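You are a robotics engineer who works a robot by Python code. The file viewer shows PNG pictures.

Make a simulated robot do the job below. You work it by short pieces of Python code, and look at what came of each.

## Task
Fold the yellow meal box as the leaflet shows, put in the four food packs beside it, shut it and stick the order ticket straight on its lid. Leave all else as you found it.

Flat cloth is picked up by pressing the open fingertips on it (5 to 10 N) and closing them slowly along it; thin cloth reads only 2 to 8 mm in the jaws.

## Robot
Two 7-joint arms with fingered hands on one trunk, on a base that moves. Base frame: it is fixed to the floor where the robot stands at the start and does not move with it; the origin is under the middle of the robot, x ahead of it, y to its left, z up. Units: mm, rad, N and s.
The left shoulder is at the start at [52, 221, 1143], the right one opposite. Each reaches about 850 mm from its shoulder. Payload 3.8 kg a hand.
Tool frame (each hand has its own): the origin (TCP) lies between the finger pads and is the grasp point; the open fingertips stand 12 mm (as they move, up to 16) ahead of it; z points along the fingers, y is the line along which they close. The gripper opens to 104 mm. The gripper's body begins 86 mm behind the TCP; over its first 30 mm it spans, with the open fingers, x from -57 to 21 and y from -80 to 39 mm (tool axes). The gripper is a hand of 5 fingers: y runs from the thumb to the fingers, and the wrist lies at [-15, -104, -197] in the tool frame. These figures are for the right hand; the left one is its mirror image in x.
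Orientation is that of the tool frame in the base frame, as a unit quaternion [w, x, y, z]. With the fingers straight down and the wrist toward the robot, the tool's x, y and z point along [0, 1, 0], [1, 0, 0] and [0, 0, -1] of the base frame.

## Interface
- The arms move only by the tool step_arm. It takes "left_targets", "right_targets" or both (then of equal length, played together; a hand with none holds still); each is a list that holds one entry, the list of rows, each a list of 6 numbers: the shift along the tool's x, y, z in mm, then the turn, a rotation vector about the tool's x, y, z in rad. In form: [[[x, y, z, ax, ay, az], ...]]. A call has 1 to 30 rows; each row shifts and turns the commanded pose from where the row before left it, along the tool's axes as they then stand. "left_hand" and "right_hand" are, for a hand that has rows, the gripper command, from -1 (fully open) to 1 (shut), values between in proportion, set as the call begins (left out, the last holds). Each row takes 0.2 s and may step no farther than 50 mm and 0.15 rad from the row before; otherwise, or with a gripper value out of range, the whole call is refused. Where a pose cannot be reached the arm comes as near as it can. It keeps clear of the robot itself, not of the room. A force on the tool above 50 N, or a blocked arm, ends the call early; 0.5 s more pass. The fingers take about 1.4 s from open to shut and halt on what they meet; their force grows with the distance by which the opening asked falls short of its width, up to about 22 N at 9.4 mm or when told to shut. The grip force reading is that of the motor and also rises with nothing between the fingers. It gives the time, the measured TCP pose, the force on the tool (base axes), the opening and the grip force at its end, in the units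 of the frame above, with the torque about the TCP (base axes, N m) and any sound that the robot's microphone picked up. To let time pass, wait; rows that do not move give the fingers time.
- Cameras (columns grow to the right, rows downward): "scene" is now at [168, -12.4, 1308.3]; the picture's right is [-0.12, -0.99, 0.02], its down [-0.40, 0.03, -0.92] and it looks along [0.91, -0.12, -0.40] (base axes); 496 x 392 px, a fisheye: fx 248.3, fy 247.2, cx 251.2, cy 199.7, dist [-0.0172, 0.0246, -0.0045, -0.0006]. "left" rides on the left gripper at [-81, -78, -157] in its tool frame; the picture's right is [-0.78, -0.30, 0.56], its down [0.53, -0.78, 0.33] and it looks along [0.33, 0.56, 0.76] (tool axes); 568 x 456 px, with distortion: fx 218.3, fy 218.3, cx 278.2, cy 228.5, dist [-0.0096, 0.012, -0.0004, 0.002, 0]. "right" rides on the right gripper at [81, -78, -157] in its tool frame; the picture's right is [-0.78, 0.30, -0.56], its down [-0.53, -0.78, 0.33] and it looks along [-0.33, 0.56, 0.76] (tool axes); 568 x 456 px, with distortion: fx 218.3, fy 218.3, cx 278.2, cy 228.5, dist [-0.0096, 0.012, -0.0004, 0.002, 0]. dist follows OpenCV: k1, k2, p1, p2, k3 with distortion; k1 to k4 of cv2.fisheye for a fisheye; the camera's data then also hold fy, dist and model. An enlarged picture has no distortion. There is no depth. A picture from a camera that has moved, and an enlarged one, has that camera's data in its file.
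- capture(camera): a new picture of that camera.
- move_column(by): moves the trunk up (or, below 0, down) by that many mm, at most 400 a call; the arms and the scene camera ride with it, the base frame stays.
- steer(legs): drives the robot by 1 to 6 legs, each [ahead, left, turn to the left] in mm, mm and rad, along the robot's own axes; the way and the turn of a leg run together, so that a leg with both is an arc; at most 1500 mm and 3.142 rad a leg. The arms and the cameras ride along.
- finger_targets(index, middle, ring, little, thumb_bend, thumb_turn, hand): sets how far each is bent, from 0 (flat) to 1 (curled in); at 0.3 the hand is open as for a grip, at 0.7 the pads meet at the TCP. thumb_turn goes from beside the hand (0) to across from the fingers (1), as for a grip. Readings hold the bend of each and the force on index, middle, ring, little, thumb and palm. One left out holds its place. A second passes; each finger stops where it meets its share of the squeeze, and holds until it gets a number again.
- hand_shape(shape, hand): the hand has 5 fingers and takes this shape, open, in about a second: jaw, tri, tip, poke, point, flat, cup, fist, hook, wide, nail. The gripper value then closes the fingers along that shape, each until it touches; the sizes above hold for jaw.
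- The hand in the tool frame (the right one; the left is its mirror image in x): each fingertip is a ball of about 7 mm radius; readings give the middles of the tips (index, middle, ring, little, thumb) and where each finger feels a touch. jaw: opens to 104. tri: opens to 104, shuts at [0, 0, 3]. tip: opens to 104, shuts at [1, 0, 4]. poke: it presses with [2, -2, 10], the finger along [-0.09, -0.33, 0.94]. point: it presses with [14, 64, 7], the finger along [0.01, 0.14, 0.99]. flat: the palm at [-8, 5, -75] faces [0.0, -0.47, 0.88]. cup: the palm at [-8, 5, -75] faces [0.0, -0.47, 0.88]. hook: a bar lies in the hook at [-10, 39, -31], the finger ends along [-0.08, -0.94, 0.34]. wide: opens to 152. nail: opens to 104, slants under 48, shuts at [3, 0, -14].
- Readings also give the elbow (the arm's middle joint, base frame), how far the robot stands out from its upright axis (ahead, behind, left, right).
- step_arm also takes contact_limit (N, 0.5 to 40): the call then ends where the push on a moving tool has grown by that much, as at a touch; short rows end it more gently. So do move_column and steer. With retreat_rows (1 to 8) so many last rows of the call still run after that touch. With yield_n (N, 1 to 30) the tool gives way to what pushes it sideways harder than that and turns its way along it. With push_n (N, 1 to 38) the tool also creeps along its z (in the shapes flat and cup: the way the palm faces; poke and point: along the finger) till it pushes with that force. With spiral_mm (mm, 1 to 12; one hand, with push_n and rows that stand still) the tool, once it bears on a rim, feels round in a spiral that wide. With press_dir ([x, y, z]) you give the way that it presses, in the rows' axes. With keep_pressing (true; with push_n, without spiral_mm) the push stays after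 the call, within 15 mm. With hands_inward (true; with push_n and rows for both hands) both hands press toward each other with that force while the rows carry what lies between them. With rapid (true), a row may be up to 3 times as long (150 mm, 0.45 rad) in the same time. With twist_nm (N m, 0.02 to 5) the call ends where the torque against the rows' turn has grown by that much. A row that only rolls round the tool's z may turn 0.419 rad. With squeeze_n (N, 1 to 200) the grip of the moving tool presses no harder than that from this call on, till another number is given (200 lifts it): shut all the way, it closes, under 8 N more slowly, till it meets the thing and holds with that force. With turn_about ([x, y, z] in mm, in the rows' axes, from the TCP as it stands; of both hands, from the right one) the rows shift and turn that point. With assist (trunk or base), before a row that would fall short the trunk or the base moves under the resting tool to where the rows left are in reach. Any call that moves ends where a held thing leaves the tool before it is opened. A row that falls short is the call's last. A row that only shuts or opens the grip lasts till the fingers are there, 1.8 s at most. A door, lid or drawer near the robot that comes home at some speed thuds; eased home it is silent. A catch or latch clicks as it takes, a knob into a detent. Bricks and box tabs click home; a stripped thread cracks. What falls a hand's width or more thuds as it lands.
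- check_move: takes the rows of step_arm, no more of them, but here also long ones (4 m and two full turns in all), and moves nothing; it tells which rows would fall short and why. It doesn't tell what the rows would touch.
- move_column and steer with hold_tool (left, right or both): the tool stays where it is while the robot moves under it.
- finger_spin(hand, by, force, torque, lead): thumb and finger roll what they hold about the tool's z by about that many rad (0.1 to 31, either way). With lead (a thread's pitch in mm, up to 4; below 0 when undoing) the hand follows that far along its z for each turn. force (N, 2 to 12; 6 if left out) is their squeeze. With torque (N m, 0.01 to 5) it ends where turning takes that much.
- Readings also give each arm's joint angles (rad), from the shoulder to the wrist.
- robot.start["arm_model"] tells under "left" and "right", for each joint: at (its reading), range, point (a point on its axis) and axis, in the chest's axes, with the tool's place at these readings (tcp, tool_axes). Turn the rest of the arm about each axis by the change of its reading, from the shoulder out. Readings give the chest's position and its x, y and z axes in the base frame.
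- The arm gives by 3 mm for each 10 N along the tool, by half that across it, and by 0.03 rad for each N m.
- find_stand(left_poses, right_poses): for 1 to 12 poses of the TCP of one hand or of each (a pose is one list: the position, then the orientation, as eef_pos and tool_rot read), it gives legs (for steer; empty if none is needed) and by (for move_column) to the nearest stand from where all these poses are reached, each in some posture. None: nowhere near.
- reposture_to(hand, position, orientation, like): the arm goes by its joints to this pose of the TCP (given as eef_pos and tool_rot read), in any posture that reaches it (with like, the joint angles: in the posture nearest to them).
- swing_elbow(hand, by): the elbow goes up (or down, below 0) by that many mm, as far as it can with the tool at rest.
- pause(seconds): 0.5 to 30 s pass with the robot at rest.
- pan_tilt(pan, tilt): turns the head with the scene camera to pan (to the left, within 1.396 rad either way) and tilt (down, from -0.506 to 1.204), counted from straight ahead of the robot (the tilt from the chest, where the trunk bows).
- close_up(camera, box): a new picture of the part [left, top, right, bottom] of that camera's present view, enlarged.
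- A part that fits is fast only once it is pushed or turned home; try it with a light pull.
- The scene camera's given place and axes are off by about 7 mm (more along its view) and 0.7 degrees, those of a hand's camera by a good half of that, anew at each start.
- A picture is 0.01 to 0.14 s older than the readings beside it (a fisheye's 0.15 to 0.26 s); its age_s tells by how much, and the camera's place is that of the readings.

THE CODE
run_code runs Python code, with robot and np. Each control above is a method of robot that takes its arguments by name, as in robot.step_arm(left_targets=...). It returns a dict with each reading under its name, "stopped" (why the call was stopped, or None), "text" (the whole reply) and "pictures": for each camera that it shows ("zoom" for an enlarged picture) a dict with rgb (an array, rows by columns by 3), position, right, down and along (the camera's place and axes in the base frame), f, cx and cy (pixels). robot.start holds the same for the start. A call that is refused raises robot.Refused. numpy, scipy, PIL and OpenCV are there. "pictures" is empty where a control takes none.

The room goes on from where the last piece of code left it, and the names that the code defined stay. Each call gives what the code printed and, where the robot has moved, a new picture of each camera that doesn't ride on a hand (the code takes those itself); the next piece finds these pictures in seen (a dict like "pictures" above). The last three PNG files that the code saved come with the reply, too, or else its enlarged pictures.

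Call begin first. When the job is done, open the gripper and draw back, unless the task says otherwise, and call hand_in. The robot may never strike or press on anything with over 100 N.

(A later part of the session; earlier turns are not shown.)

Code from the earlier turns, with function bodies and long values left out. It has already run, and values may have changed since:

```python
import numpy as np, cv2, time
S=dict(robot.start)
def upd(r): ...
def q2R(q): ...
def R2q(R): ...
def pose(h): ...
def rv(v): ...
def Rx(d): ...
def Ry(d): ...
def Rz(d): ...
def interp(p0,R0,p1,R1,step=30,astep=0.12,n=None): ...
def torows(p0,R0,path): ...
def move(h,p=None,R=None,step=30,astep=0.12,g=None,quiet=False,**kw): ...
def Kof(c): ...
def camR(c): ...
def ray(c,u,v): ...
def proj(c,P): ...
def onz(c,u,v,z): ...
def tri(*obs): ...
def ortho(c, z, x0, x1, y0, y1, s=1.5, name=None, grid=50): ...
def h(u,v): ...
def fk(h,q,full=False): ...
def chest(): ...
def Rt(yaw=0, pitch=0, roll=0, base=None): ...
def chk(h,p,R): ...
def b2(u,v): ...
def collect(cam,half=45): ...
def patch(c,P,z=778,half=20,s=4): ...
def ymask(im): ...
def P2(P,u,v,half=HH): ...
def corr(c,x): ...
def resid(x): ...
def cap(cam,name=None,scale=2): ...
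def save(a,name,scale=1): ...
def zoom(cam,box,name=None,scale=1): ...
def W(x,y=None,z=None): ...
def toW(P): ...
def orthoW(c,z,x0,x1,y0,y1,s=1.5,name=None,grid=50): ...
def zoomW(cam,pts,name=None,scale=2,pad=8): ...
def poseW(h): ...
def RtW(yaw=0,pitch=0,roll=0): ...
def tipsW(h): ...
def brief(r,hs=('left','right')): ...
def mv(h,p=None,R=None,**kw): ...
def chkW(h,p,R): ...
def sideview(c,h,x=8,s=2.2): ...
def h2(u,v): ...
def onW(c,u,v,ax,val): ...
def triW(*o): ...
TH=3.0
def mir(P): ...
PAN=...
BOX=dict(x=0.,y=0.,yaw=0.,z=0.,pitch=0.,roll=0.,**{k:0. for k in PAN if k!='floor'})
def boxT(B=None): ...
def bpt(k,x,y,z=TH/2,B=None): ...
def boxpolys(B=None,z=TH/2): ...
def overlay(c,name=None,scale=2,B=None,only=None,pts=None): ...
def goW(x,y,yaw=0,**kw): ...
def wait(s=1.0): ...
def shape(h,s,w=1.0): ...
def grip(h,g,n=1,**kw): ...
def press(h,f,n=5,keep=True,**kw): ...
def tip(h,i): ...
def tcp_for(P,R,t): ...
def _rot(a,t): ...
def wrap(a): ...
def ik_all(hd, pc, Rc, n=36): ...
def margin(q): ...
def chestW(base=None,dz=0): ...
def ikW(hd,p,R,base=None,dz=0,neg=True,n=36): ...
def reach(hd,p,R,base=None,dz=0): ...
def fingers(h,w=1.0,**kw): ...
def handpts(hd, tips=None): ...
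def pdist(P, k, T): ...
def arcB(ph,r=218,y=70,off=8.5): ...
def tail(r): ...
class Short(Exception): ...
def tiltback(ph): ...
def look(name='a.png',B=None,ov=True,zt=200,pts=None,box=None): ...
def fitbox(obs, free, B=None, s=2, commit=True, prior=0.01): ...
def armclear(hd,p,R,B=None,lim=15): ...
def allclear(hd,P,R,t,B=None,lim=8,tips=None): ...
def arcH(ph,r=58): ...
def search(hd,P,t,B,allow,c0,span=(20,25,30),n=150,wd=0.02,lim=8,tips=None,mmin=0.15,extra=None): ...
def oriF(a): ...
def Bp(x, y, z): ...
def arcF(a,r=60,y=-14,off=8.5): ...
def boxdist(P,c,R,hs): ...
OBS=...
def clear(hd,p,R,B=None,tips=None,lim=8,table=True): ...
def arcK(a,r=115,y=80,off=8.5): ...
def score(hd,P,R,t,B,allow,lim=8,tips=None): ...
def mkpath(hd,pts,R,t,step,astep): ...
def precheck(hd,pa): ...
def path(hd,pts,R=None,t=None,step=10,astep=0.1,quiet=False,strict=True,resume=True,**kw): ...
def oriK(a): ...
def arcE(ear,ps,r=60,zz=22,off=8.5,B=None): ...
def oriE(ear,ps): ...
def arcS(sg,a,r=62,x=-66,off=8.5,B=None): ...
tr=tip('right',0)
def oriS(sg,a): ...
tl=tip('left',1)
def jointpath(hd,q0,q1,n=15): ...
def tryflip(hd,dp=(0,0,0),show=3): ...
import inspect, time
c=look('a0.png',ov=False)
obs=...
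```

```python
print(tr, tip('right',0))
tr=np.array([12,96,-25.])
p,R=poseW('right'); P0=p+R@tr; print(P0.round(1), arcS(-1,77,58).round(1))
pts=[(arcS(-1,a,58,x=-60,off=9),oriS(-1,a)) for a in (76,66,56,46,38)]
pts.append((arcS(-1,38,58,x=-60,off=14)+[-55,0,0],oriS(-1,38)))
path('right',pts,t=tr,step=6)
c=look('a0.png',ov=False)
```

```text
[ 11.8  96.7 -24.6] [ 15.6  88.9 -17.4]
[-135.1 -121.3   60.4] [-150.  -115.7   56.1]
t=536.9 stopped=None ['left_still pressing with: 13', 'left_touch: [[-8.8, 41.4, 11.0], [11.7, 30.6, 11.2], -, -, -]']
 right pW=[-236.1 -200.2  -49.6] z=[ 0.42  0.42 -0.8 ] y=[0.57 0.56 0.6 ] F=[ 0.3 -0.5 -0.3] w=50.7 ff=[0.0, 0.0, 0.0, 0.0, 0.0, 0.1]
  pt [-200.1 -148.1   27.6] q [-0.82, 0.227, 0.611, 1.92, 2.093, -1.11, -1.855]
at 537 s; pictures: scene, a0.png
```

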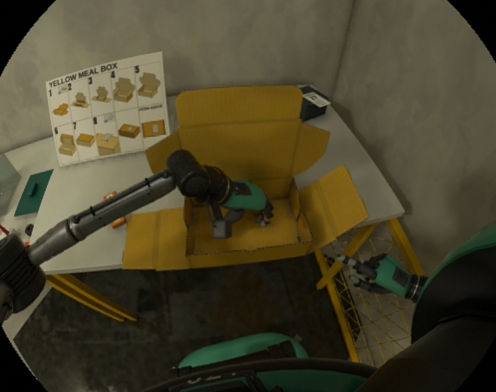

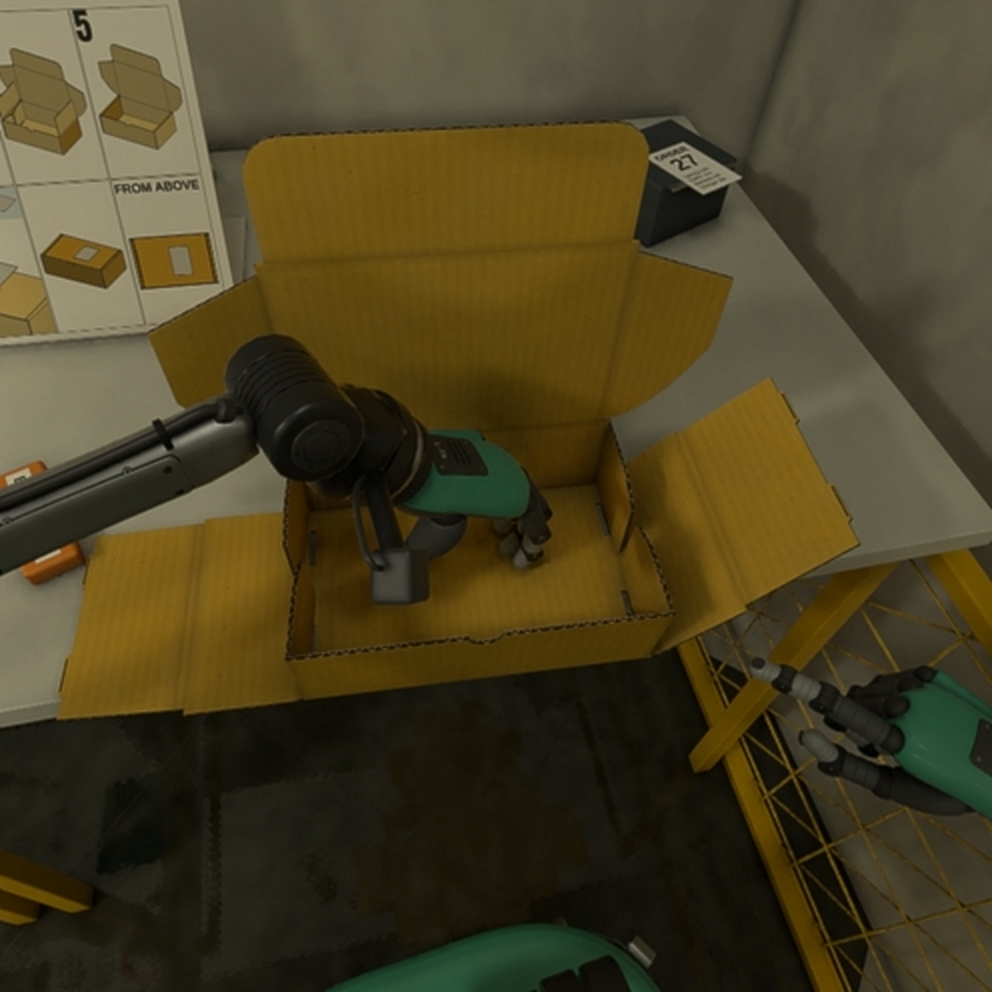

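```python
obs=[(c,'inL',-73,284,57,718),(c,'inL',73,284,92,533),(c,'sideL',-80,202,184,714),(c,'sideL',80,202,205,519),(c,'front',-156,120,286,658),(c,'front',-156,-120,672,613),(c,'inR',-73,-284,858,545),(c,'inR',73,-284,770,378),(c,'lid',311,111,256,264),(c,'lid',311,-111,638,240),(c,'dustR',281,-181,733,277),(c,'dustL',281,181,149,333)]
BOX['sideR']=50
fitbox(obs,['x','y','yaw','front','back','sideR','dustL','dustR'])
print(S['left_bend'],S['left_fingertips'],tl, S['left_joint angles'])
print(OBS)
```

```text
{'x': -81.1, 'y': 33.6, 'yaw': -3.2, 'front': 85.1, 'back': 89.7, 'sideR': 47.3, 'dustL': 14.4, 'dustR': -0.1} res [0.2 4.6 1.  0.3 0.6 0.3 0.5 0.1 0.8 1.3 0.  1.5]
[0.46, 0.51, 0.48, 0.45, 0.34, 1.0] [[-4.8, 37.6, 3.8], [7.7, 31.4, 3.9], [27.0, 36.2, 0.7], [43.3, 42.3, -12.2], [5.4, -62.1, -0.3]] [10.8 36.1  4.2] [1.157, 0.347, -1.407, 1.681, 1.157, -0.979, -0.173]
{'leaflet': (array([318.5, 412. , 134. ]), array([[ 0.883,  0.   ,  0.47 ],
       [ 0.   ,  1.   ,  0.   ],
       [-0.47 ,  0.   ,  0.883]]), array([  3., 215., 151.])), 'leaffoot': (array([342., 412.,   2.]), array([[1., 0., 0.],
       [0., 1., 0.],
       [0., 0., 1.]]), array([ 96., 208.,   2.])), 'banana': (array([ 32., 355.,  12.]), array([[ 0.891, -0.454,  0.   ],
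       [ 0.454,  0.891,  0.   ],
       [ 0.   ,  0.   ,  1.   ]]), array([58., 25., 13.])), 'printer': (array([ 410., -290.,   50.]), array([[ 0.906, -0.423,  0.   ],
       [ 0.423,  0.906,  0.   ],
       [ 0.   ,  0.   ,  1.   ]]), array([70., 60., 50.])), 'wallR': (array([   0., -600.,    0.]), array([[1., 0., 0.],
       [0., 1., 0.],
       [0., 0., 1.]]), array([1500.,   90., 1500.])), 'wallB': (array([700.,   0.,   0.]), array([[1., 0., 0.],
       [0., 1., 0.],
       [0., 0., 1.]]), array([  85., 1500., 1500.]))}
at 537 s; pictures: none, as the robot has not moved
```

```python
p,R=poseW('left')
path('left',[p+[0,0,30],p+[-20,10,140]],step=15)
tr_h=np.array([-10.8,36.1,4.2]); tipsH=np.array([[6,36,4],[-11,36,4],[-27,37,0],[-43,42,-12],[0,-65,0]],float)
for yaw in (60,70,78):
    R=RtW(yaw); P=Bp(15,45,10.5); print(yaw,reach('right',tcp_for(P,R,tr_h),R),allclear('right',P,R,tr_h,tips=tipsH,lim=12))
# twist
tipsJ=np.array([[-6,28,4],[11,28,4],[27,28,0],[42,28,-12],[0,-30,3]],float)
for yaw in (-60,-75,-90,-105,-120):
    R=RtW(yaw); P=bpt('lid',262,113,-7.5); t=tipsJ[0]; p=tcp_for(P,R,t); print(yaw,(p+R@tipsJ[4]).round(),P.round(),reach('left',p,R),clear('left',p,R,tips=tipsJ))
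```

```text
t=539.5 stopped=None []
 left pW=[-101.6   33.6  150. ] z=[-0.01  0.05 -1.  ] y=[ 0.24 -0.97 -0.05] F=[-0.6 -0.8  0.5] w=85.4 ff=[0.0, 0.0, 0.0, 0.0, 0.0, 0.0]
  pt [-101.6   33.6  150. ] q [1.346, 0.38, -1.265, 1.89, 1.299, -1.225, -0.009]
60 D=345 wrist=[-130.  -46.  212.] m=0.35 q=[ 0.05 -0.05 -0.11  2.16  0.42 -1.63 -0.73] el=[-426. -100.   77.] {'floor/f0d': 1, 'floor/f1d': 1, 'floor/f2d': 5, 'floor/thd': 4, 'table/f0d': 4, 'table/f1d': 4, 'table/f2d': 8, 'table/thd': 7}
70 D=363 wrist=[-108.  -56.  212.] m=0.42 q=[ 1.56  1.03 -1.9   2.09  1.24 -0.57  0.02] el=[-234. -334.  334.] {'floor/f0d': 1, 'floor/f1d': 1, 'floor/f2d': 5, 'floor/thd': 4, 'table/f0d': 4, 'table/f1d': 4, 'table/f2d': 8, 'table/thd': 7}
78 D=379 wrist=[-89. -61. 212.] m=0.49 q=[ 1.57  1.01 -1.89  2.03  1.49 -0.58 -0.31] el=[-231. -331.  335.] {'floor/f0d': 1, 'floor/f1d': 1, 'floor/f2d': 5, 'floor/thd': 4, 'table/f0d': 4, 'table/f1d': 4, 'table/f2d': 8, 'table/thd': 7}
-60 [ -7. 195. 186.] [ 17. 141. 185.] D=446 wrist=[-31. 266. 386.] m=0.78 q=[ 1.47  0.66 -1.23  1.74  1.49 -1.15 -0.14] el=[-249.  504.  320.] {'lid/f0p': 4, 'lid/f0d': 1, 'tuck/f0p': -3, 'tuck/palm': -5, 'dustL/f0d': 1, 'dustL/thd': -5}
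-75 [  7. 199. 186.] [ 17. 141. 185.] D=479 wrist=[  3. 275. 386.] m=0.92 q=[ 1.65  0.64 -1.45  1.58  1.84 -1.09 -0.54] el=[-239.  497.  359.] {'lid/f0p': 0, 'lid/f0d': 1, 'tuck/f0p': -5, 'tuck/palm': -7, 'dustL/f0p': 7, 'dustL/f0d': 1, 'dustL/thd': 0}
-90 [ 23. 199. 186.] [ 17. 141. 185.] D=514 wrist=[ 38. 274. 386.] m=0.78 q=[ 1.66  0.54 -1.45  1.39  2.   -1.23 -0.89] el=[-223.  474.  359.] {'lid/f0p': -3, 'lid/f0d': -2, 'tuck/f0p': -6, 'tuck/f0d': 7, 'tuck/palm': -8, 'dustL/f0p': 6, 'dustL/f0d': 1}
-105 [ 37. 196. 186.] [ 17. 141. 185.] D=548 wrist=[ 71. 264. 386.] m=0.63 q=[ 1.77  0.41 -1.62  1.18  2.24 -1.33 -1.25] el=[-206.  441.  385.] {'lid/f0p': -7, 'lid/f0d': -6, 'tuck/f0p': -7, 'tuck/f0d': 6, 'tuck/palm': -9, 'dustL/f0p': 4, 'dustL/f0d': 0}
-120 [ 51. 189. 186.] [ 17. 141. 185.] D=580 wrist=[101. 246. 386.] m=0.46 q=[ 1.83  0.25 -1.75  0.93  2.4  -1.5  -1.57] el=[-192.  396.  398.] {'lid/f0p': -10, 'lid/f0d': -10, 'lid/f1p': 2, 'lid/f1d': 2, 'tuck/f0p': -10, 'tuck/f0d': 6, 'tuck/palm': -10, 'tuck/f1p': 4, 'tuck/f1d': 7, 'dustL/f0p': 2, 'dustL/f0d': -2}
at 540 s; pictures: scene
```

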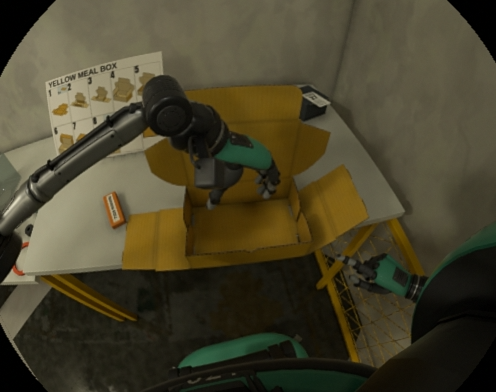

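```python
p,R=poseW('left')
path('left',[(np.array([-100,200,230.]),RtW(-45,10))],step=25,astep=0.14)
p,R=poseW('right')
shape('right','jaw',0)
fingers('right',0.5,index=0.48,middle=0.48,ring=0.48,little=0.45,thumb_bend=0.2)
Rh=RtW(72)
pts=[(np.array([-250,-190,90.]),RtW(55,15)),(np.array([-200,-80,150.]),Rh),(Bp(5,30,130),Rh)]
for P,Rr in pts: print(reach('right',P,Rr),allclear('right',P,Rr,np.zeros(3)))
print(precheck('right',mkpath('right',pts,None,np.zeros(3),25,0.14)))
tipsJ=np.array([[-6,22,4],[11,22,4],[27,23,0],[42,24,-12],[0,-23,3]],float)
def twist(d,psi0=-48,pit=15,extra=0):
    B=dict(BOX); B['dustL']=d
    R=Rz(d-14.4+extra)@RtW(psi0,pit); mid=bpt('dustL',270,151,TH/2,B); t=(tipsJ[0]+tipsJ[4])/2
    return mid,R,t,B
for d,ex in ((14.4,8),(14.4,0),(0,-5),(-23,-11)):
    P,R,t,B=twist(d,extra=ex); print(d,P.round(),reach('left',tcp_for(P,R,t),R),clear('left',tcp_for(P,R,t),R,B,tips=tipsJ))
```

```text
t=541.6 stopped=None []
 left pW=[-100.7  198.9  229.9] z=[ 0.12 -0.12 -0.99] y=[ 0.7  -0.7   0.17] F=[-0.2 -0.2 -0.3] w=85.4 ff=[0.1, 0.0, 0.1, 0.1, 0.0, 0.1]
  pt [-100.7  198.9  229.9] q [1.248, 1.059, -0.967, 2.372, 1.264, -1.096, 0.384]
right jaw [[5.7, 57.3, 2.6], [-10.7, 49.9, 4.9], [-26.8, 54.3, 1.6], [-42.4, 45.5, -13.7], [2.6, -53.8, 2.4]]
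right [0.46, 0.48, 0.48, 0.44, 0.24, 0.97] [[5.5, 37.5, 3.9], [-10.9, 36.1, 4.0], [-27.2, 35.9, -0.1], [-42.6, 42.1, -11.9], [-1.4, -67.0, -1.2]]
D=258 wrist=[-325. -323.  253.] m=0.03 q=[-0.43 -0.02  1.03  2.48  1.5  -1.84 -1.13] el=[-569. -151.  115.] {'noik': 1}
D=221 wrist=[-218. -184.  347.] m=-0.10 q=[ 2.82 -0.45  2.62  2.61 -1.63 -1.24 -2.78] el=[-298.   11.  600.] {'noik': 1}
D=346 wrist=[-93. -41. 327.] m=0.35 q=[ 2.12  0.96 -2.16  2.16  1.68 -0.6  -0.06] el=[-228. -323.  430.] {}
right hand would fall short: row 7, 8, 9, 10, 11, 12 (row 7: joint 4 at its end (1 is at the shoulder); short by 11.0 mm and 0.035 rad; another posture of the arm reaches the last pose; with assist the robot looks for a place from which the rows are in reach)
14.4 [  0. 179. 193.] D=369 wrist=[-105.  291.  360.] m=0.45 q=[ 0.62  0.17 -0.3   2.07  0.65 -1.55 -0.16] el=[-319.  381.  127.] {'dustL/f0d': 3, 'dustL/thd': 2}
14.4 [  0. 179. 193.] D=385 wrist=[-89. 304. 360.] m=0.51 q=[ 0.7   0.33 -0.38  2.    0.89 -1.45 -0.19] el=[-310.  426.  149.] {'lid/f0p': 6, 'lid/f0d': 6, 'dustL/f0p': 7, 'dustL/f0d': 0, 'dustL/thd': -1}
0 [ 10. 180. 193.] D=441 wrist=[-32. 327. 360.] m=0.75 q=[ 1.1   0.68 -0.82  1.76  1.54 -1.13 -0.47] el=[-282.  510.  249.] {'lid/f0p': 4, 'lid/f0d': 4, 'tuck/f0p': 6, 'tuck/f0d': 6, 'dustL/f0p': 4, 'dustL/f0d': -2, 'dustL/thd': -2}
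-23 [ 25. 176. 192.] D=533 wrist=[ 60. 325. 359.] m=0.67 q=[ 1.52  0.56 -1.3   1.28  2.19 -1.28 -1.18] el=[-229.  480.  328.] {'lid/f0p': 0, 'lid/f0d': 0, 'tuck/f0p': 2, 'tuck/f0d': 2, 'dustL/f0p': 1, 'dustL/f0d': -4, 'dustL/thd': -5}
at 545 s; pictures: scene
```

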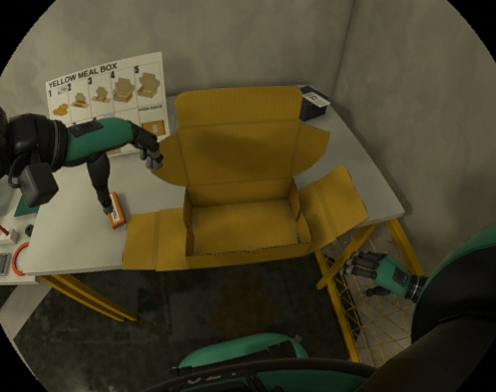

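```python
Rh=RtW(75)
pts=[(np.array([-215,-205,110.]),RtW(65,42)),(np.array([-150,-180,190.]),RtW(80,32)),(np.array([-90,-70,180.]),RtW(80,12)),(Bp(5,25,130),Rh)]
for P,Rr in pts: print(reach('right',P,Rr),allclear('right',P,Rr,np.zeros(3)))
pa=mkpath('right',pts,None,np.zeros(3),25,0.14)
print([clear('right',a,b) for a,b in pa if clear('right',a,b)])
print(precheck('right',pa))
```

```text
D=365 wrist=[-290. -401.  187.] m=0.43 q=[-0.72  0.42  0.89  2.08  2.23 -1.48 -1.49] el=[-594. -274.  187.] {}
D=370 wrist=[-169. -373.  302.] m=0.45 q=[-0.5   0.88  0.82  2.06  2.26 -1.47 -1.22] el=[-488. -363.  222.] {}
D=341 wrist=[-100. -214.  351.] m=0.34 q=[ 0.07  1.66 -0.02  2.18  2.28 -0.85 -1.  ] el=[-366. -403.  393.] {}
D=350 wrist=[-87. -46. 327.] m=0.37 q=[ 2.14  0.97 -2.17  2.14  1.77 -0.6  -0.2 ] el=[-230. -324.  431.] {}
[{'inR/f2d': 7, 'inR/f3d': 2}]
every row is in reach
at 545 s; pictures: scene
```

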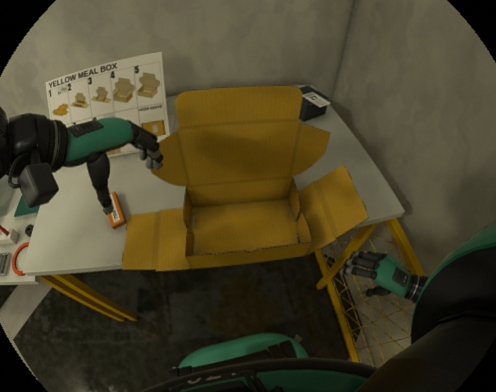

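```python
pts=[(np.array([-228,-200,130.]),RtW(65,42)),(np.array([-150,-175,185.]),RtW(80,32)),(np.array([-80,-90,150.]),RtW(85,18)),(Bp(5,15,90),Rh)]
pa=mkpath('right',pts,None,np.zeros(3),25,0.14)
print([clear('right',a,b) for a,b in pa if clear('right',a,b)])
path('right',pts,step=25,astep=0.14)
path('right',[(Bp(12,50,18),Rh)],t=tr_h,step=15)
path('right',[(Bp(12,50,7),Rh)],t=tr_h,step=3,contact_limit=5)
press('right',9,3)
c=look('a0.png')
```

```text
[{'inR/f3d': 7}]
t=550.6 stopped=None []
 right pW=[-77.   48.2  92.1] z=[ 0.    0.01 -1.  ] y=[0.26 0.97 0.01] F=[-0.1  0.8 -0.2] w=88.8 ff=[0.0, 0.1, 0.1, 0.1, 0.0, 0.0]
  pt [-77.   48.2  92.1] q [-0.696, 2.47, 0.461, 2.14, 2.353, -0.194, -0.649]
t=552.0 stopped=None []
 right pW=[-85.7  49.4  22.4] z=[ 0. -0. -1.] y=[ 0.26  0.97 -0.  ] F=[ 0.7 -0.6 -0.6] w=88.8 ff=[0.0, 0.1, 0.0, 0.0, 0.1, 0.0]
  pt [-65.9  81.5  18.2] q [-0.895, 2.56, 0.431, 2.075, 2.128, -0.024, -0.487]
t=553.5 stopped=stopped in row 4 (right hand): the force on the tool changed by as much as was asked; the commanded pose now lies on the row's line, as far along as the tool got ['right_touch: [-, [-9.5, 34.8, 12.7], -, -, -]', "stopped in row 4 (right hand): the force on the tool changed by as much as was asked; the commanded pose now lies on the row's line, as far along as the tool got"]
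 right pW=[-88.1  52.9  16.6] z=[-0.01  0.   -1.  ] y=[0.26 0.97 0.  ] F=[-0.9 -2.2  5.2] w=89.2 ff=[0.0, 3.9, 0.0, 0.0, 0.0, 0.1]
  pt [-68.4  85.   12.4] q [-0.929, 2.559, 0.447, 2.059, 2.117, -0.024, -0.485]
t=554.6 stopped=None ['left_mean force: [-0.1, -0.04, 0.18]', 'right_mean force: [-0.35, 0.51, 6.12]', 'right_still pressing with: 9', 'right_touch: [-, [-8.3, 32.2, 11.5], -, -, -]']
 right pW=[-85.9  53.2  15.3] z=[ 0.    0.01 -1.  ] y=[0.26 0.97 0.01] F=[-0.9  3.2  8.2] w=89.2 ff=[0.0, 2.5, 0.0, 0.0, 0.1, 0.0]
at 555 s; pictures: scene, a0.png
```

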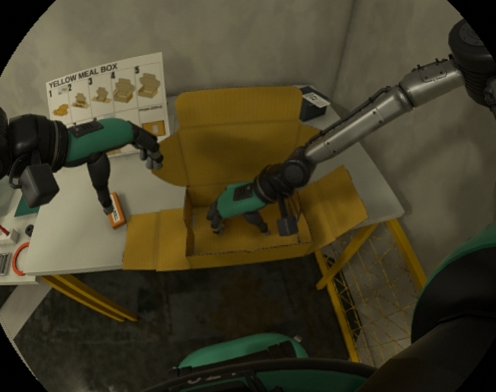

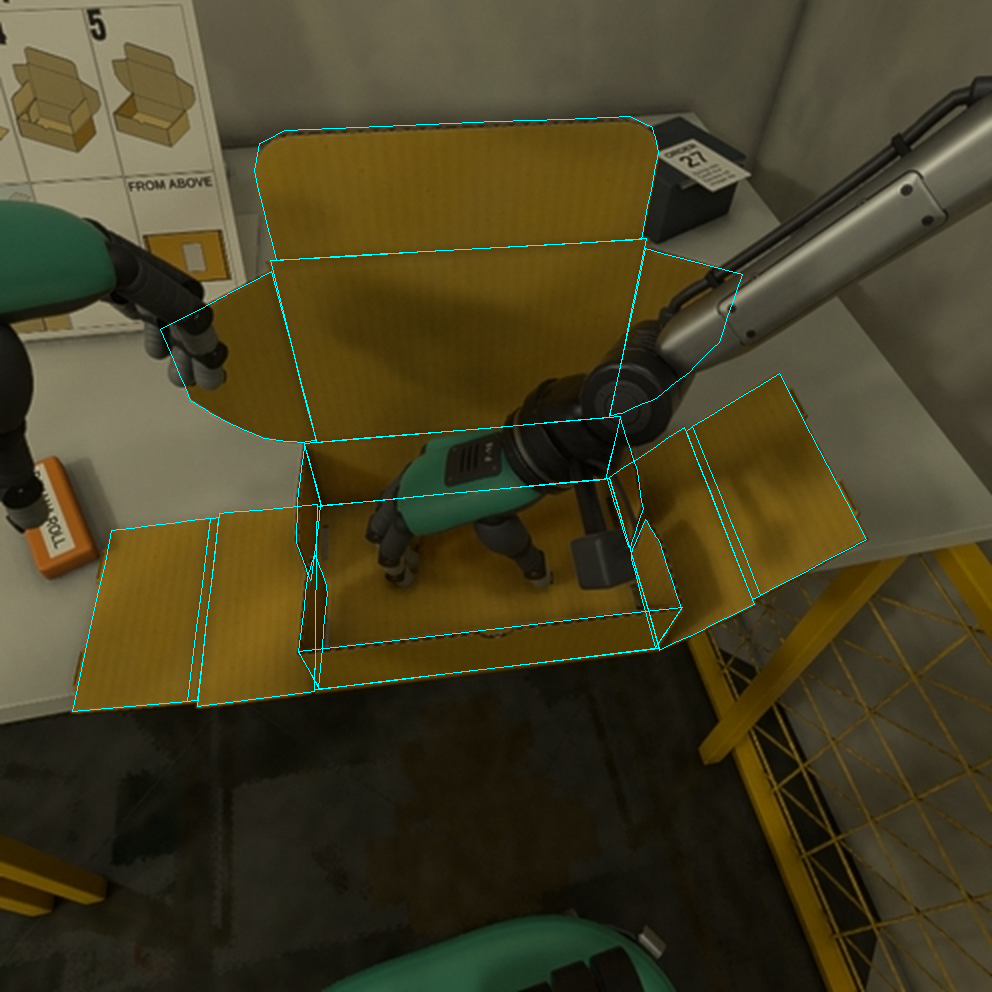

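```python
fingers('left',0.8,index=0.575,middle=0.55,ring=0.55,little=0.5,thumb_bend=0.62)
tipsJ=np.array(S['left_fingertips'],float)
P,R,t,B=twist(14.4,extra=11); print(clear('left',tcp_for(P,R,t),R,B))
pts=[(P+[-50,15,62],R),(P+[0,0,55],R)]
pa=mkpath('left',pts,None,t,20,0.14); print([clear('left',a,b) for a,b in pa if clear('left',a,b)])
path('left',pts,t=t,step=20)
path('left',[P+[0,0,28]],t=t,step=10)
cl=cap('left'); overlay(cl,'a1.png',pts=tipsW('left'))
c=look('a0.png',box=[[-60,100,100],[60,260,280],[-60,260,100],[60,100,280]])
```

```text
left [0.57, 0.55, 0.55, 0.45, 0.62, 1.0] [[-6.0, 24.2, 4.0], [11.0, 27.4, 3.6], [26.3, 27.1, 1.0], [43.4, 42.8, -12.0], [0.1, -18.2, 3.0]]
{'dustL/f0d': 3, 'dustL/thd': 2}
[]
t=558.8 stopped=None ['right_still pressing with: 9', 'right_touch: [[11.0, 34.5, 12.0], [-10.5, 36.0, 12.7], -, -, -]']
 left pW=[  0.3 182.9 250.6] z=[ 0.2  -0.16 -0.97] y=[ 0.77 -0.59  0.26] F=[0.1 0.4 0.7] w=27.7 ff=[0.0, 0.0, 0.1, 0.1, 0.0, 0.0]
  pt [  1.5 178.2 248. ] q [1.307, 0.817, -1.0, 2.073, 1.101, -1.096, 0.422]
t=559.9 stopped=None ['right_still pressing with: 9', 'right_touch: [-, [-10.5, 33.5, 13.3], -, -, -]']
 left pW=[ -1.1 183.3 222.8] z=[ 0.2  -0.16 -0.97] y=[ 0.77 -0.59  0.26] F=[-0.3  0.2  0.1] w=27.7 ff=[0.0, 0.0, 0.1, 0.0, 0.0, 0.0]
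  pt [  0.2 178.6 220.2] q [1.251, 0.833, -1.021, 2.087, 1.047, -1.049, 0.428]
at 560 s; pictures: scene, a1.png, a0.png
```

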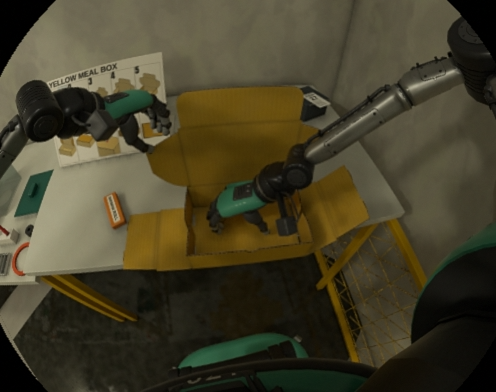

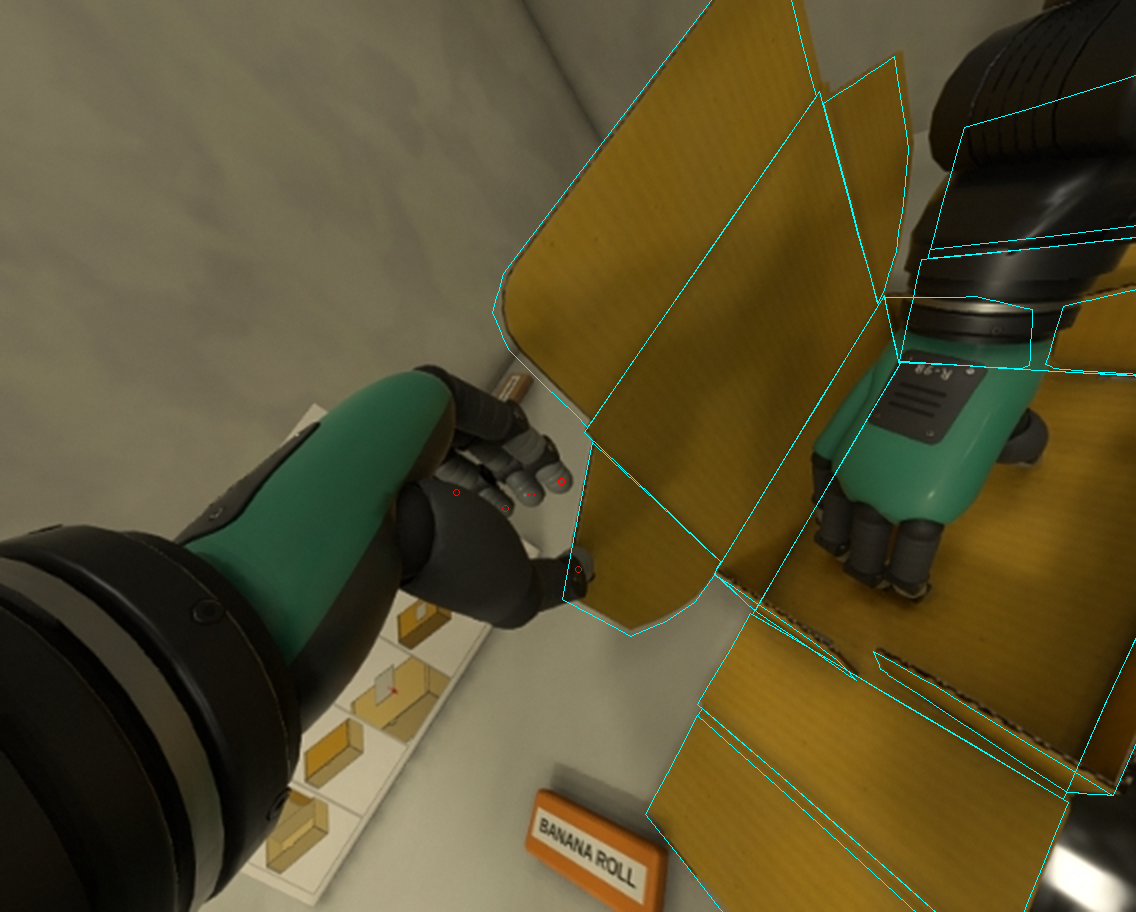

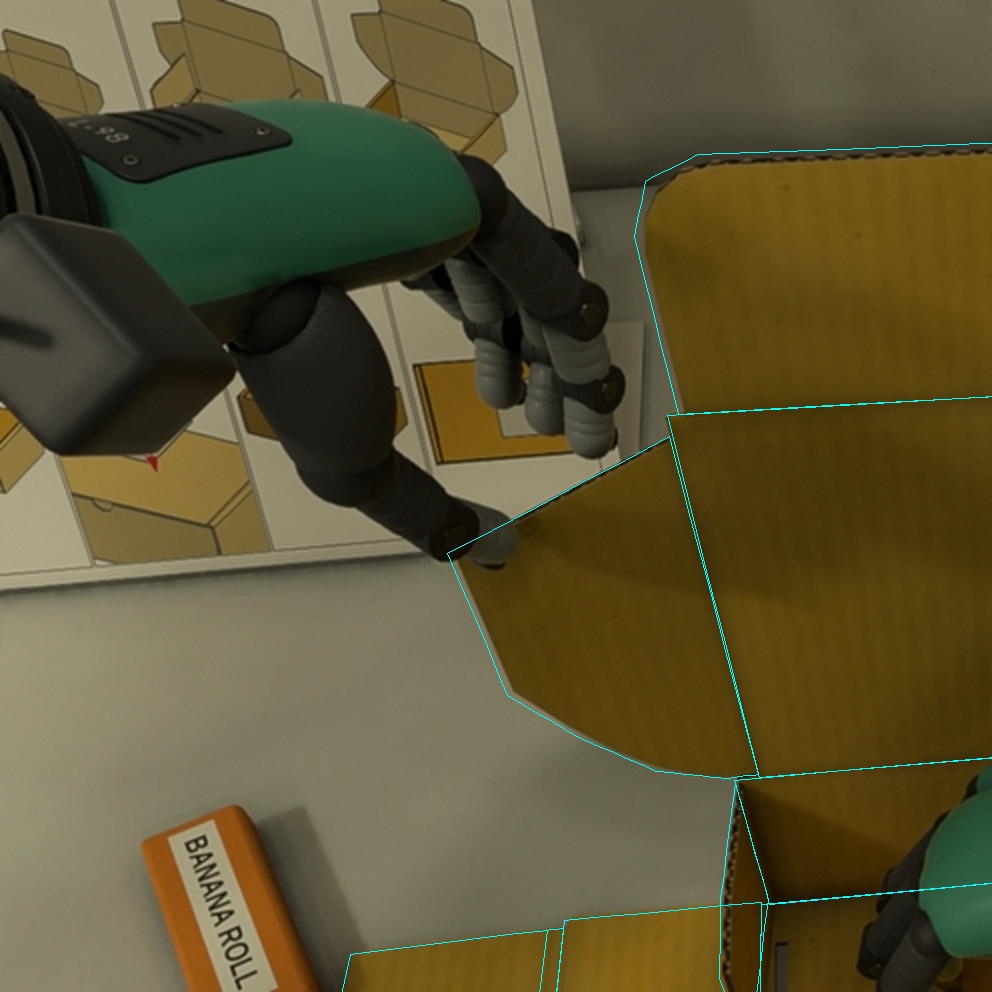

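```python
path('left',[P],t=t,step=8)
pts=[twist(d,extra=ex)[:2] for d,ex in ((14.4,0),(5,-3),(-5,-6),(-14,-8),(-21,-10))]
path('left',pts,t=t,step=8,astep=0.1)
c1=look('a1.png')
pts=[twist(d,extra=ex)[:2] for d,ex in ((-14,-3),(-5,5),(0,11))]
path('left',pts,t=t,step=8,astep=0.12)
c=look('a0.png')
```

```text
t=561.6 stopped=None ['right_still pressing with: 9', 'right_touch: [-, [-8.0, 34.3, 13.4], -, -, -]']
 left pW=[ -0.3 184.5 195.9] z=[ 0.2  -0.16 -0.97] y=[ 0.77 -0.59  0.26] F=[ 0.5  0.3 -0.7] w=27.7 ff=[0.0, 0.1, 0.0, 0.0, 0.1, 0.0]
  pt [  0.9 179.9 193.3] q [1.213, 0.85, -1.065, 2.087, 0.997, -0.988, 0.433]
t=564.5 stopped=None ['left_touch: [[-12.8, 30.1, -17.0], -, -, -, [3.8, -18.4, 5.3]]', 'right_still pressing with: 9', 'right_touch: [[9.4, 39.6, 10.9], [-9.0, 33.7, 11.4], -, -, -]']
 left pW=[ 26.9 176.9 196.1] z=[-0.02 -0.26 -0.97] y=[-0.05 -0.96  0.26] F=[-0.7 -2.1  2.8] w=29.6 ff=[4.6, 0.0, 0.0, 0.0, 3.6, 0.0]
  pt [ 23.7 173.3 193.5] q [1.316, 0.524, -0.99, 1.33, 1.932, -1.368, -1.051]
(resumed)
(resumed)
t=568.3 stopped=None ['right_still pressing with: 9', 'right_touch: [-, [-9.0, 37.9, 12.3], -, -, -]']
 left pW=[ 10.2 182.8 195.7] z=[ 0.16 -0.2  -0.97] y=[ 0.6  -0.75  0.26] F=[ 0.1 -0.2  0. ] w=27.4 ff=[0.0, 0.0, 0.1, 0.0, 0.1, 0.2]
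  pt [ 10.2 178.  193.1] q [1.25, 0.845, -1.077, 1.937, 1.346, -0.892, -0.012]
at 568 s; pictures: scene, a1.png, a0.png
```

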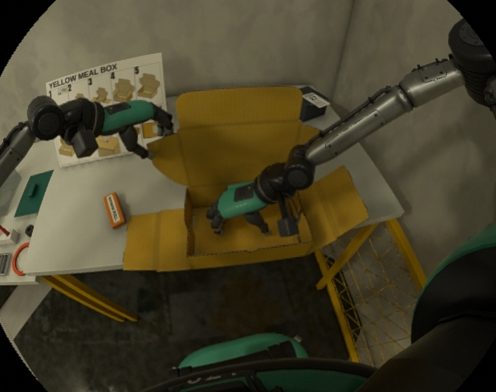

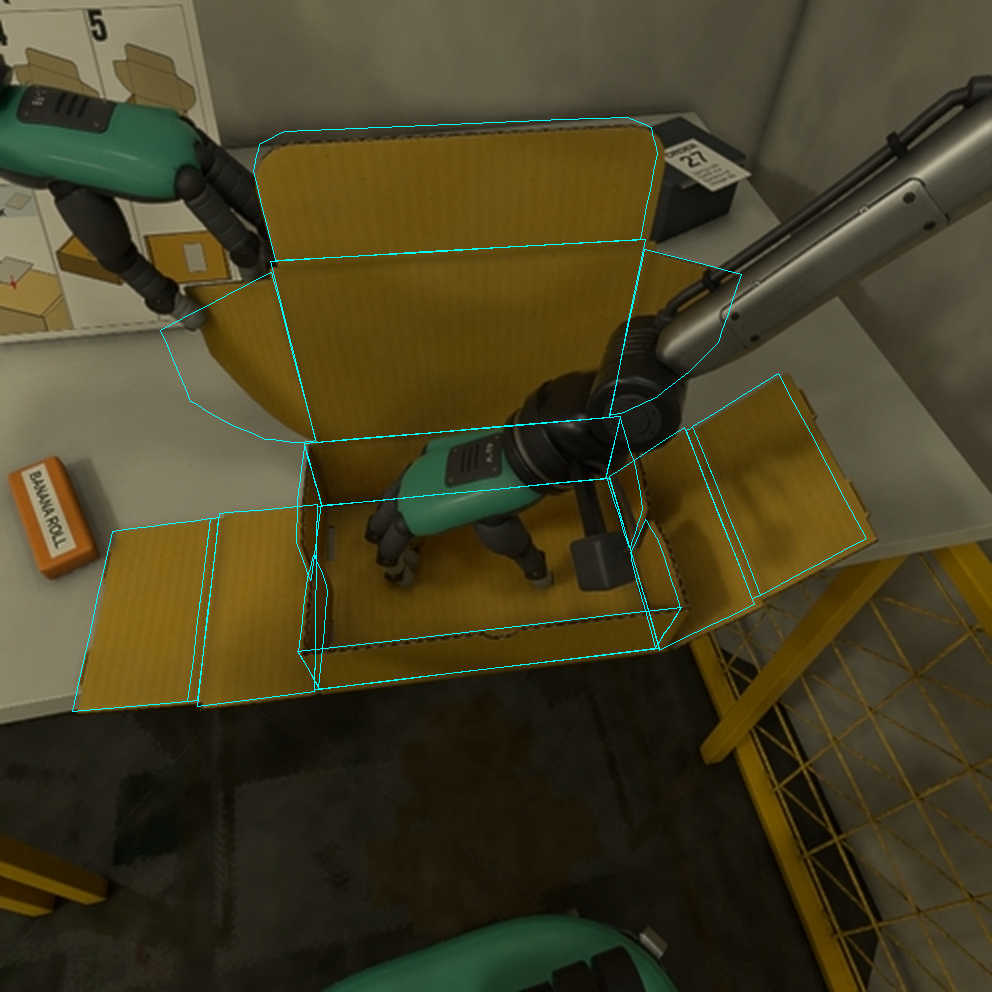

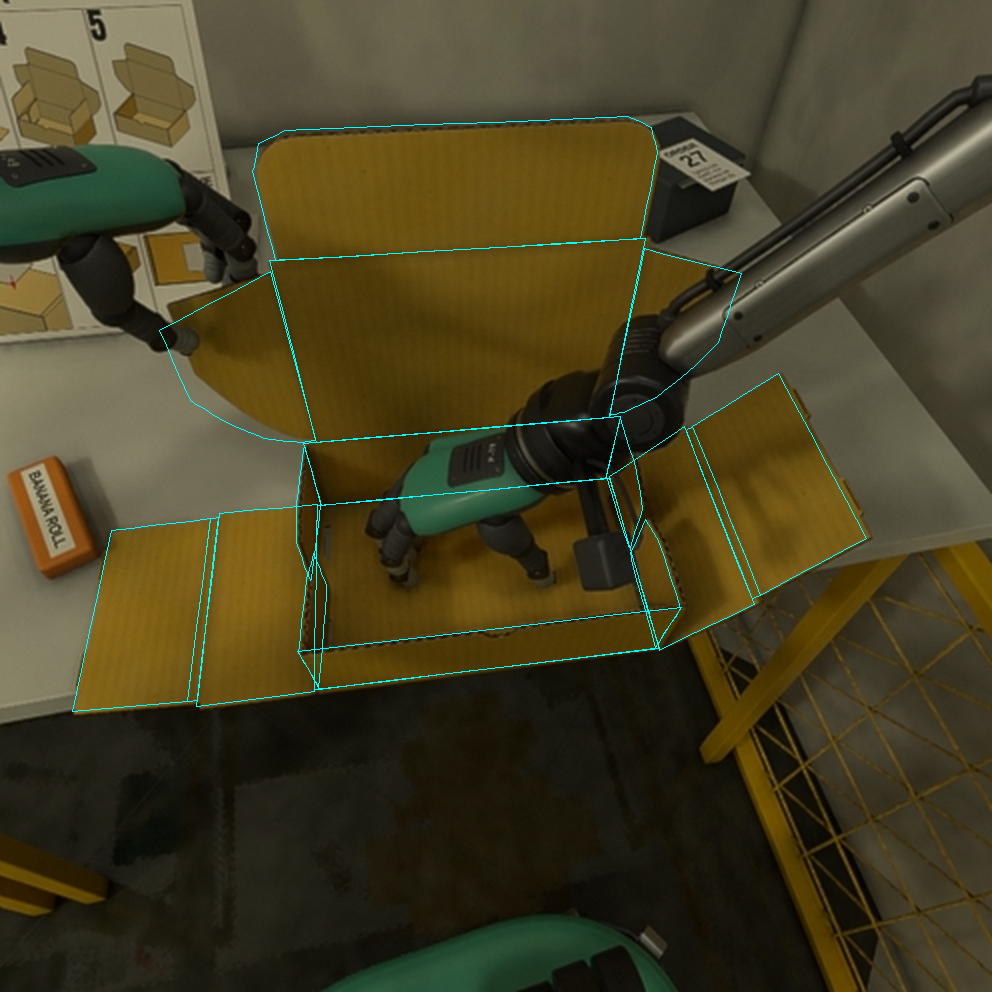

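```python
p,R=poseW('left')
path('left',[p+[0,3,45],(p+[-90,70,50],RtW(-50,30))],step=20)
c=look('a0.png',ov=False)
shape('left','point',0); fingers('left',0.5,index=0)
tlp=np.array([-11.8,96.7,-24.6]); tipsP=np.array(S['left_fingertips'],float)
for a in (0,20,45,70,85):
    B=dict(BOX); B['sideL']=a; B['dustL']=0; P=arcS(1,a,58,off=17 if a==0 else 8.5); R=oriS(1,a); print(a,P.round(),reach('left',tcp_for(P,R,tlp),R),clear('left',tcp_for(P,R,tlp),R,B))
```

```text
t=570.8 stopped=None ['right_still pressing with: 9', 'right_touch: [[9.8, 37.7, 11.3], [-9.8, 36.3, 11.2], -, -, -]']
 left pW=[-80.  254.1 245.7] z=[ 0.33 -0.38 -0.87] y=[ 0.55 -0.67  0.5 ] F=[-0.9  0.8 -0.5] w=27.3 ff=[0.0, 0.0, 0.1, 0.0, 0.1, 0.0]
  pt [-80.  254.1 245.7] q [0.983, 1.45, -0.852, 2.349, 1.728, -0.466, -0.239]
left point [[-13.3, 63.7, -1.1], [9.7, -6.7, -54.7], [25.4, -10.6, -58.2], [37.1, -9.5, -60.2], [-17.6, 32.9, -27.8]]
left [0.0, 1.0, 1.0, 1.0, 0.99, 0.87] [[-11.0, 95.7, -23.9], [10.2, -6.9, -59.1], [24.4, -10.3, -61.1], [37.0, -10.4, -66.8], [-17.8, 30.1, -26.8]]
0 [-137.  219.  -16.] D=440 wrist=[-305.  425.  -22.] m=0.74 q=[-0.41  0.36 -0.02  1.77  1.99 -0.78 -1.9 ] el=[-601.  414.  122.] {'sideL/f0p': 5, 'sideL/f0d': 2, 'stripL/f0p': 7, 'stripL/f0d': 4, 'inL/f0p': 7, 'inL/f0d': 6, 'table/f0d': 5}
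20 [-137.  218.   13.] D=409 wrist=[-295.  432.   19.] m=0.61 q=[-0.42  0.22  0.12  1.9   1.68 -0.96 -1.66] el=[-606.  379.  114.] {'sideL/f0p': 5, 'sideL/f0d': -1, 'stripL/f0p': 6, 'stripL/f0d': 0, 'inL/f0p': 6, 'inL/f0d': 3}
45 [-137.  208.   37.] D=382 wrist=[-282.  430.   58.] m=0.50 q=[-0.41  0.22  0.14  2.01  1.53 -1.03 -1.49] el=[-603.  379.  113.] {'sideL/f0d': 1, 'stripL/f0d': 7}
70 [-139.  188.   53.] D=363 wrist=[-255.  423.  100.] m=0.42 q=[-0.3   0.06  0.21  2.09  1.27 -1.33 -1.35] el=[-573.  338.   95.] {'sideL/f0d': 1}
85 [-139.  174.   59.] D=356 wrist=[-237.  414.  121.] m=0.40 q=[-0.24  0.06  0.18  2.12  1.19 -1.42 -1.29] el=[-556.  337.   89.] {'sideL/f0d': 1}
at 575 s; pictures: scene, a0.png
```

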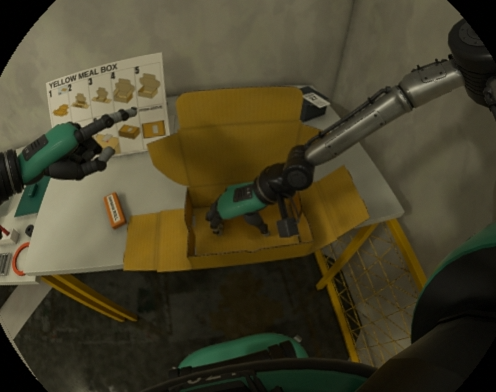

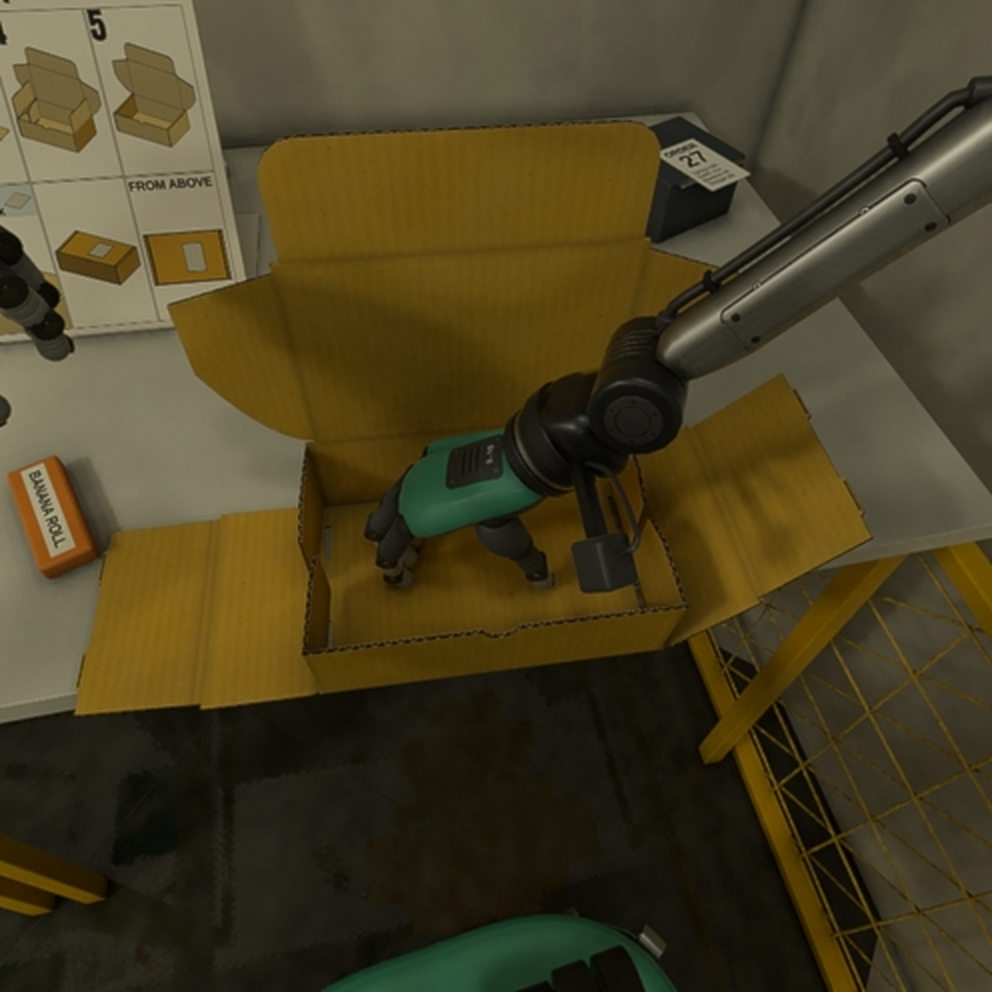

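```python
obs=[(c,'inL',-73,284,76,714),(c,'inL',73,284,113,533),(c,'sideL',-80,202,201,708),(c,'sideL',80,202,219,515),(c,'front',-156,120,304,652),(c,'front',-156,-120,685,607),(c,'inR',-73,-284,873,539),(c,'inR',73,-284,782,375),(c,'lid',311,111,271,264),(c,'lid',311,-111,650,239),(c,'dustL',281,181,169,305)]
fitbox(obs,['x','y','yaw','front','back','sideR','dustL'])
P0=arcS(1,0,58,off=17); R0=oriS(1,0)
pts=[(np.array([-130,230,200.]),RtW(-50,42)),(P0+[-50,10,70],R0),(P0+[-45,0,0],R0)]
pa=mkpath('left',pts,None,tlp,25,0.14); print([clear('left',a,b) for a,b in pa if clear('left',a,b)])
path('left',pts,t=tlp,step=25,astep=0.14)
path('left',[P0],t=tlp,step=10,contact_limit=4)
cl=cap('left'); overlay(cl,'a1.png',pts=tipsW('left'))
```

```text
{'x': -81.6, 'y': 31.6, 'yaw': -2.8, 'front': 85.0, 'back': 90.2, 'sideR': 45.6, 'dustL': -8.7} res [0.2 0.3 0.1 1.4 1.  0.7 0.5 0.7 0.9 1.  1.3]
[]
t=580.4 stopped=None ['right_still pressing with: 9', 'right_touch: [-, [-9.5, 44.9, 12.6], -, -, -]']
 left pW=[-214.4  263.4  -98.3] z=[ 0.48 -0.47 -0.74] y=[ 0.53 -0.52  0.67] F=[-0.5 -0.9 -0.2] w=51.2 ff=[0.0, 0.1, 0.2, 0.1, 0.1, 0.0]
  pt [-183.5  216.2  -15.2] q [-0.562, 0.284, 0.061, 1.847, 1.967, -0.848, -1.96]
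t=582.7 stopped=None ['right_still pressing with: 9', 'right_touch: [[10.2, 37.3, 11.8], [-10.3, 45.1, 11.4], -, -, -]']
 left pW=[-169.3  262.5  -98.2] z=[ 0.47 -0.47 -0.74] y=[ 0.53 -0.52  0.67] F=[-0.2 -0.6 -0.1] w=51.2 ff=[0.0, 0.0, 0.1, 0.1, 0.0, 0.1]
  pt [-138.3  215.2  -15.2] q [-0.421, 0.302, 0.017, 1.778, 1.92, -0.819, -1.876]
at 583 s; pictures: scene, a1.png
```

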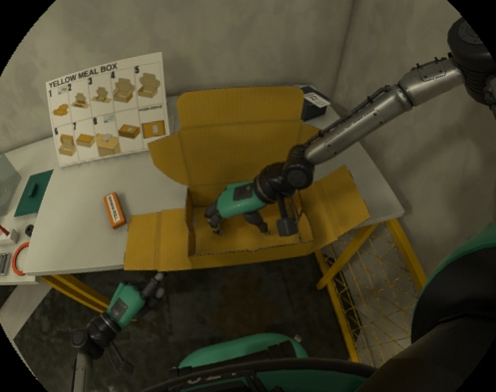

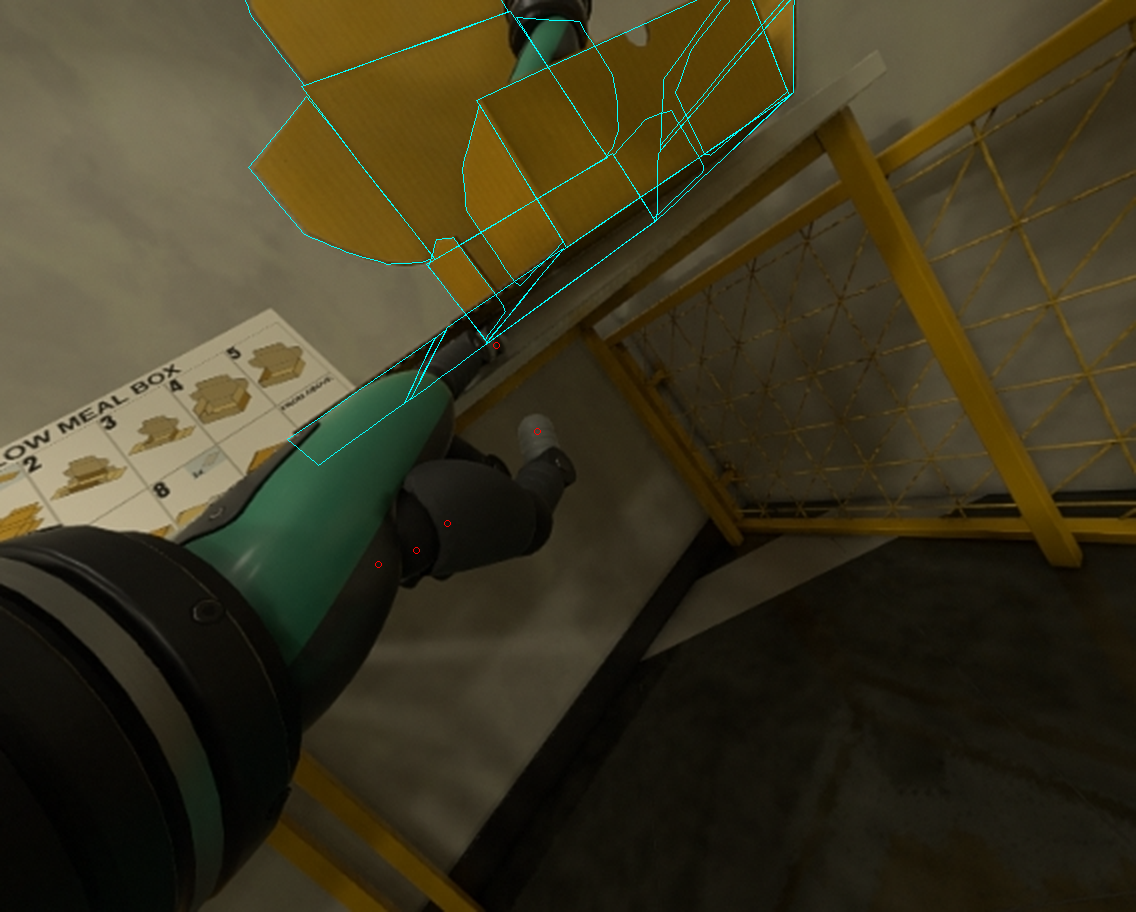

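```python
pts=[(arcS(1,a,60,x=x,off=o),oriS(1,a)) for a,x,o in ((0,-66,8),(10,-66,6),(20,-64,5),(30,-58,5),(42,-50,4),(54,-45,4),(66,-42,3),(78,-42,2),(90,-42,0))]
path('left',pts,t=tlp,step=8)
c=look('a0.png')
```

```text
t=586.9 stopped=None ['left_touch: [[-7.6, 101.0, -19.8], -, -, -, -]', 'right_still pressing with: 9', 'right_touch: [[9.5, 38.9, 11.7], [-7.8, 39.3, 11.8], -, -, -]']
 left pW=[-143.3  231.6   -3.1] z=[ 0.2  -0.39 -0.9 ] y=[ 0.42 -0.8   0.44] F=[0.3 1.9 0.2] w=49.0 ff=[1.2, 0.0, 0.0, 0.0, 0.0, 0.0]
  pt [-118.6  158.9   61.7] q [-0.122, 0.726, -0.227, 2.082, 1.501, -0.829, -1.066]
at 587 s; pictures: scene, a0.png
```

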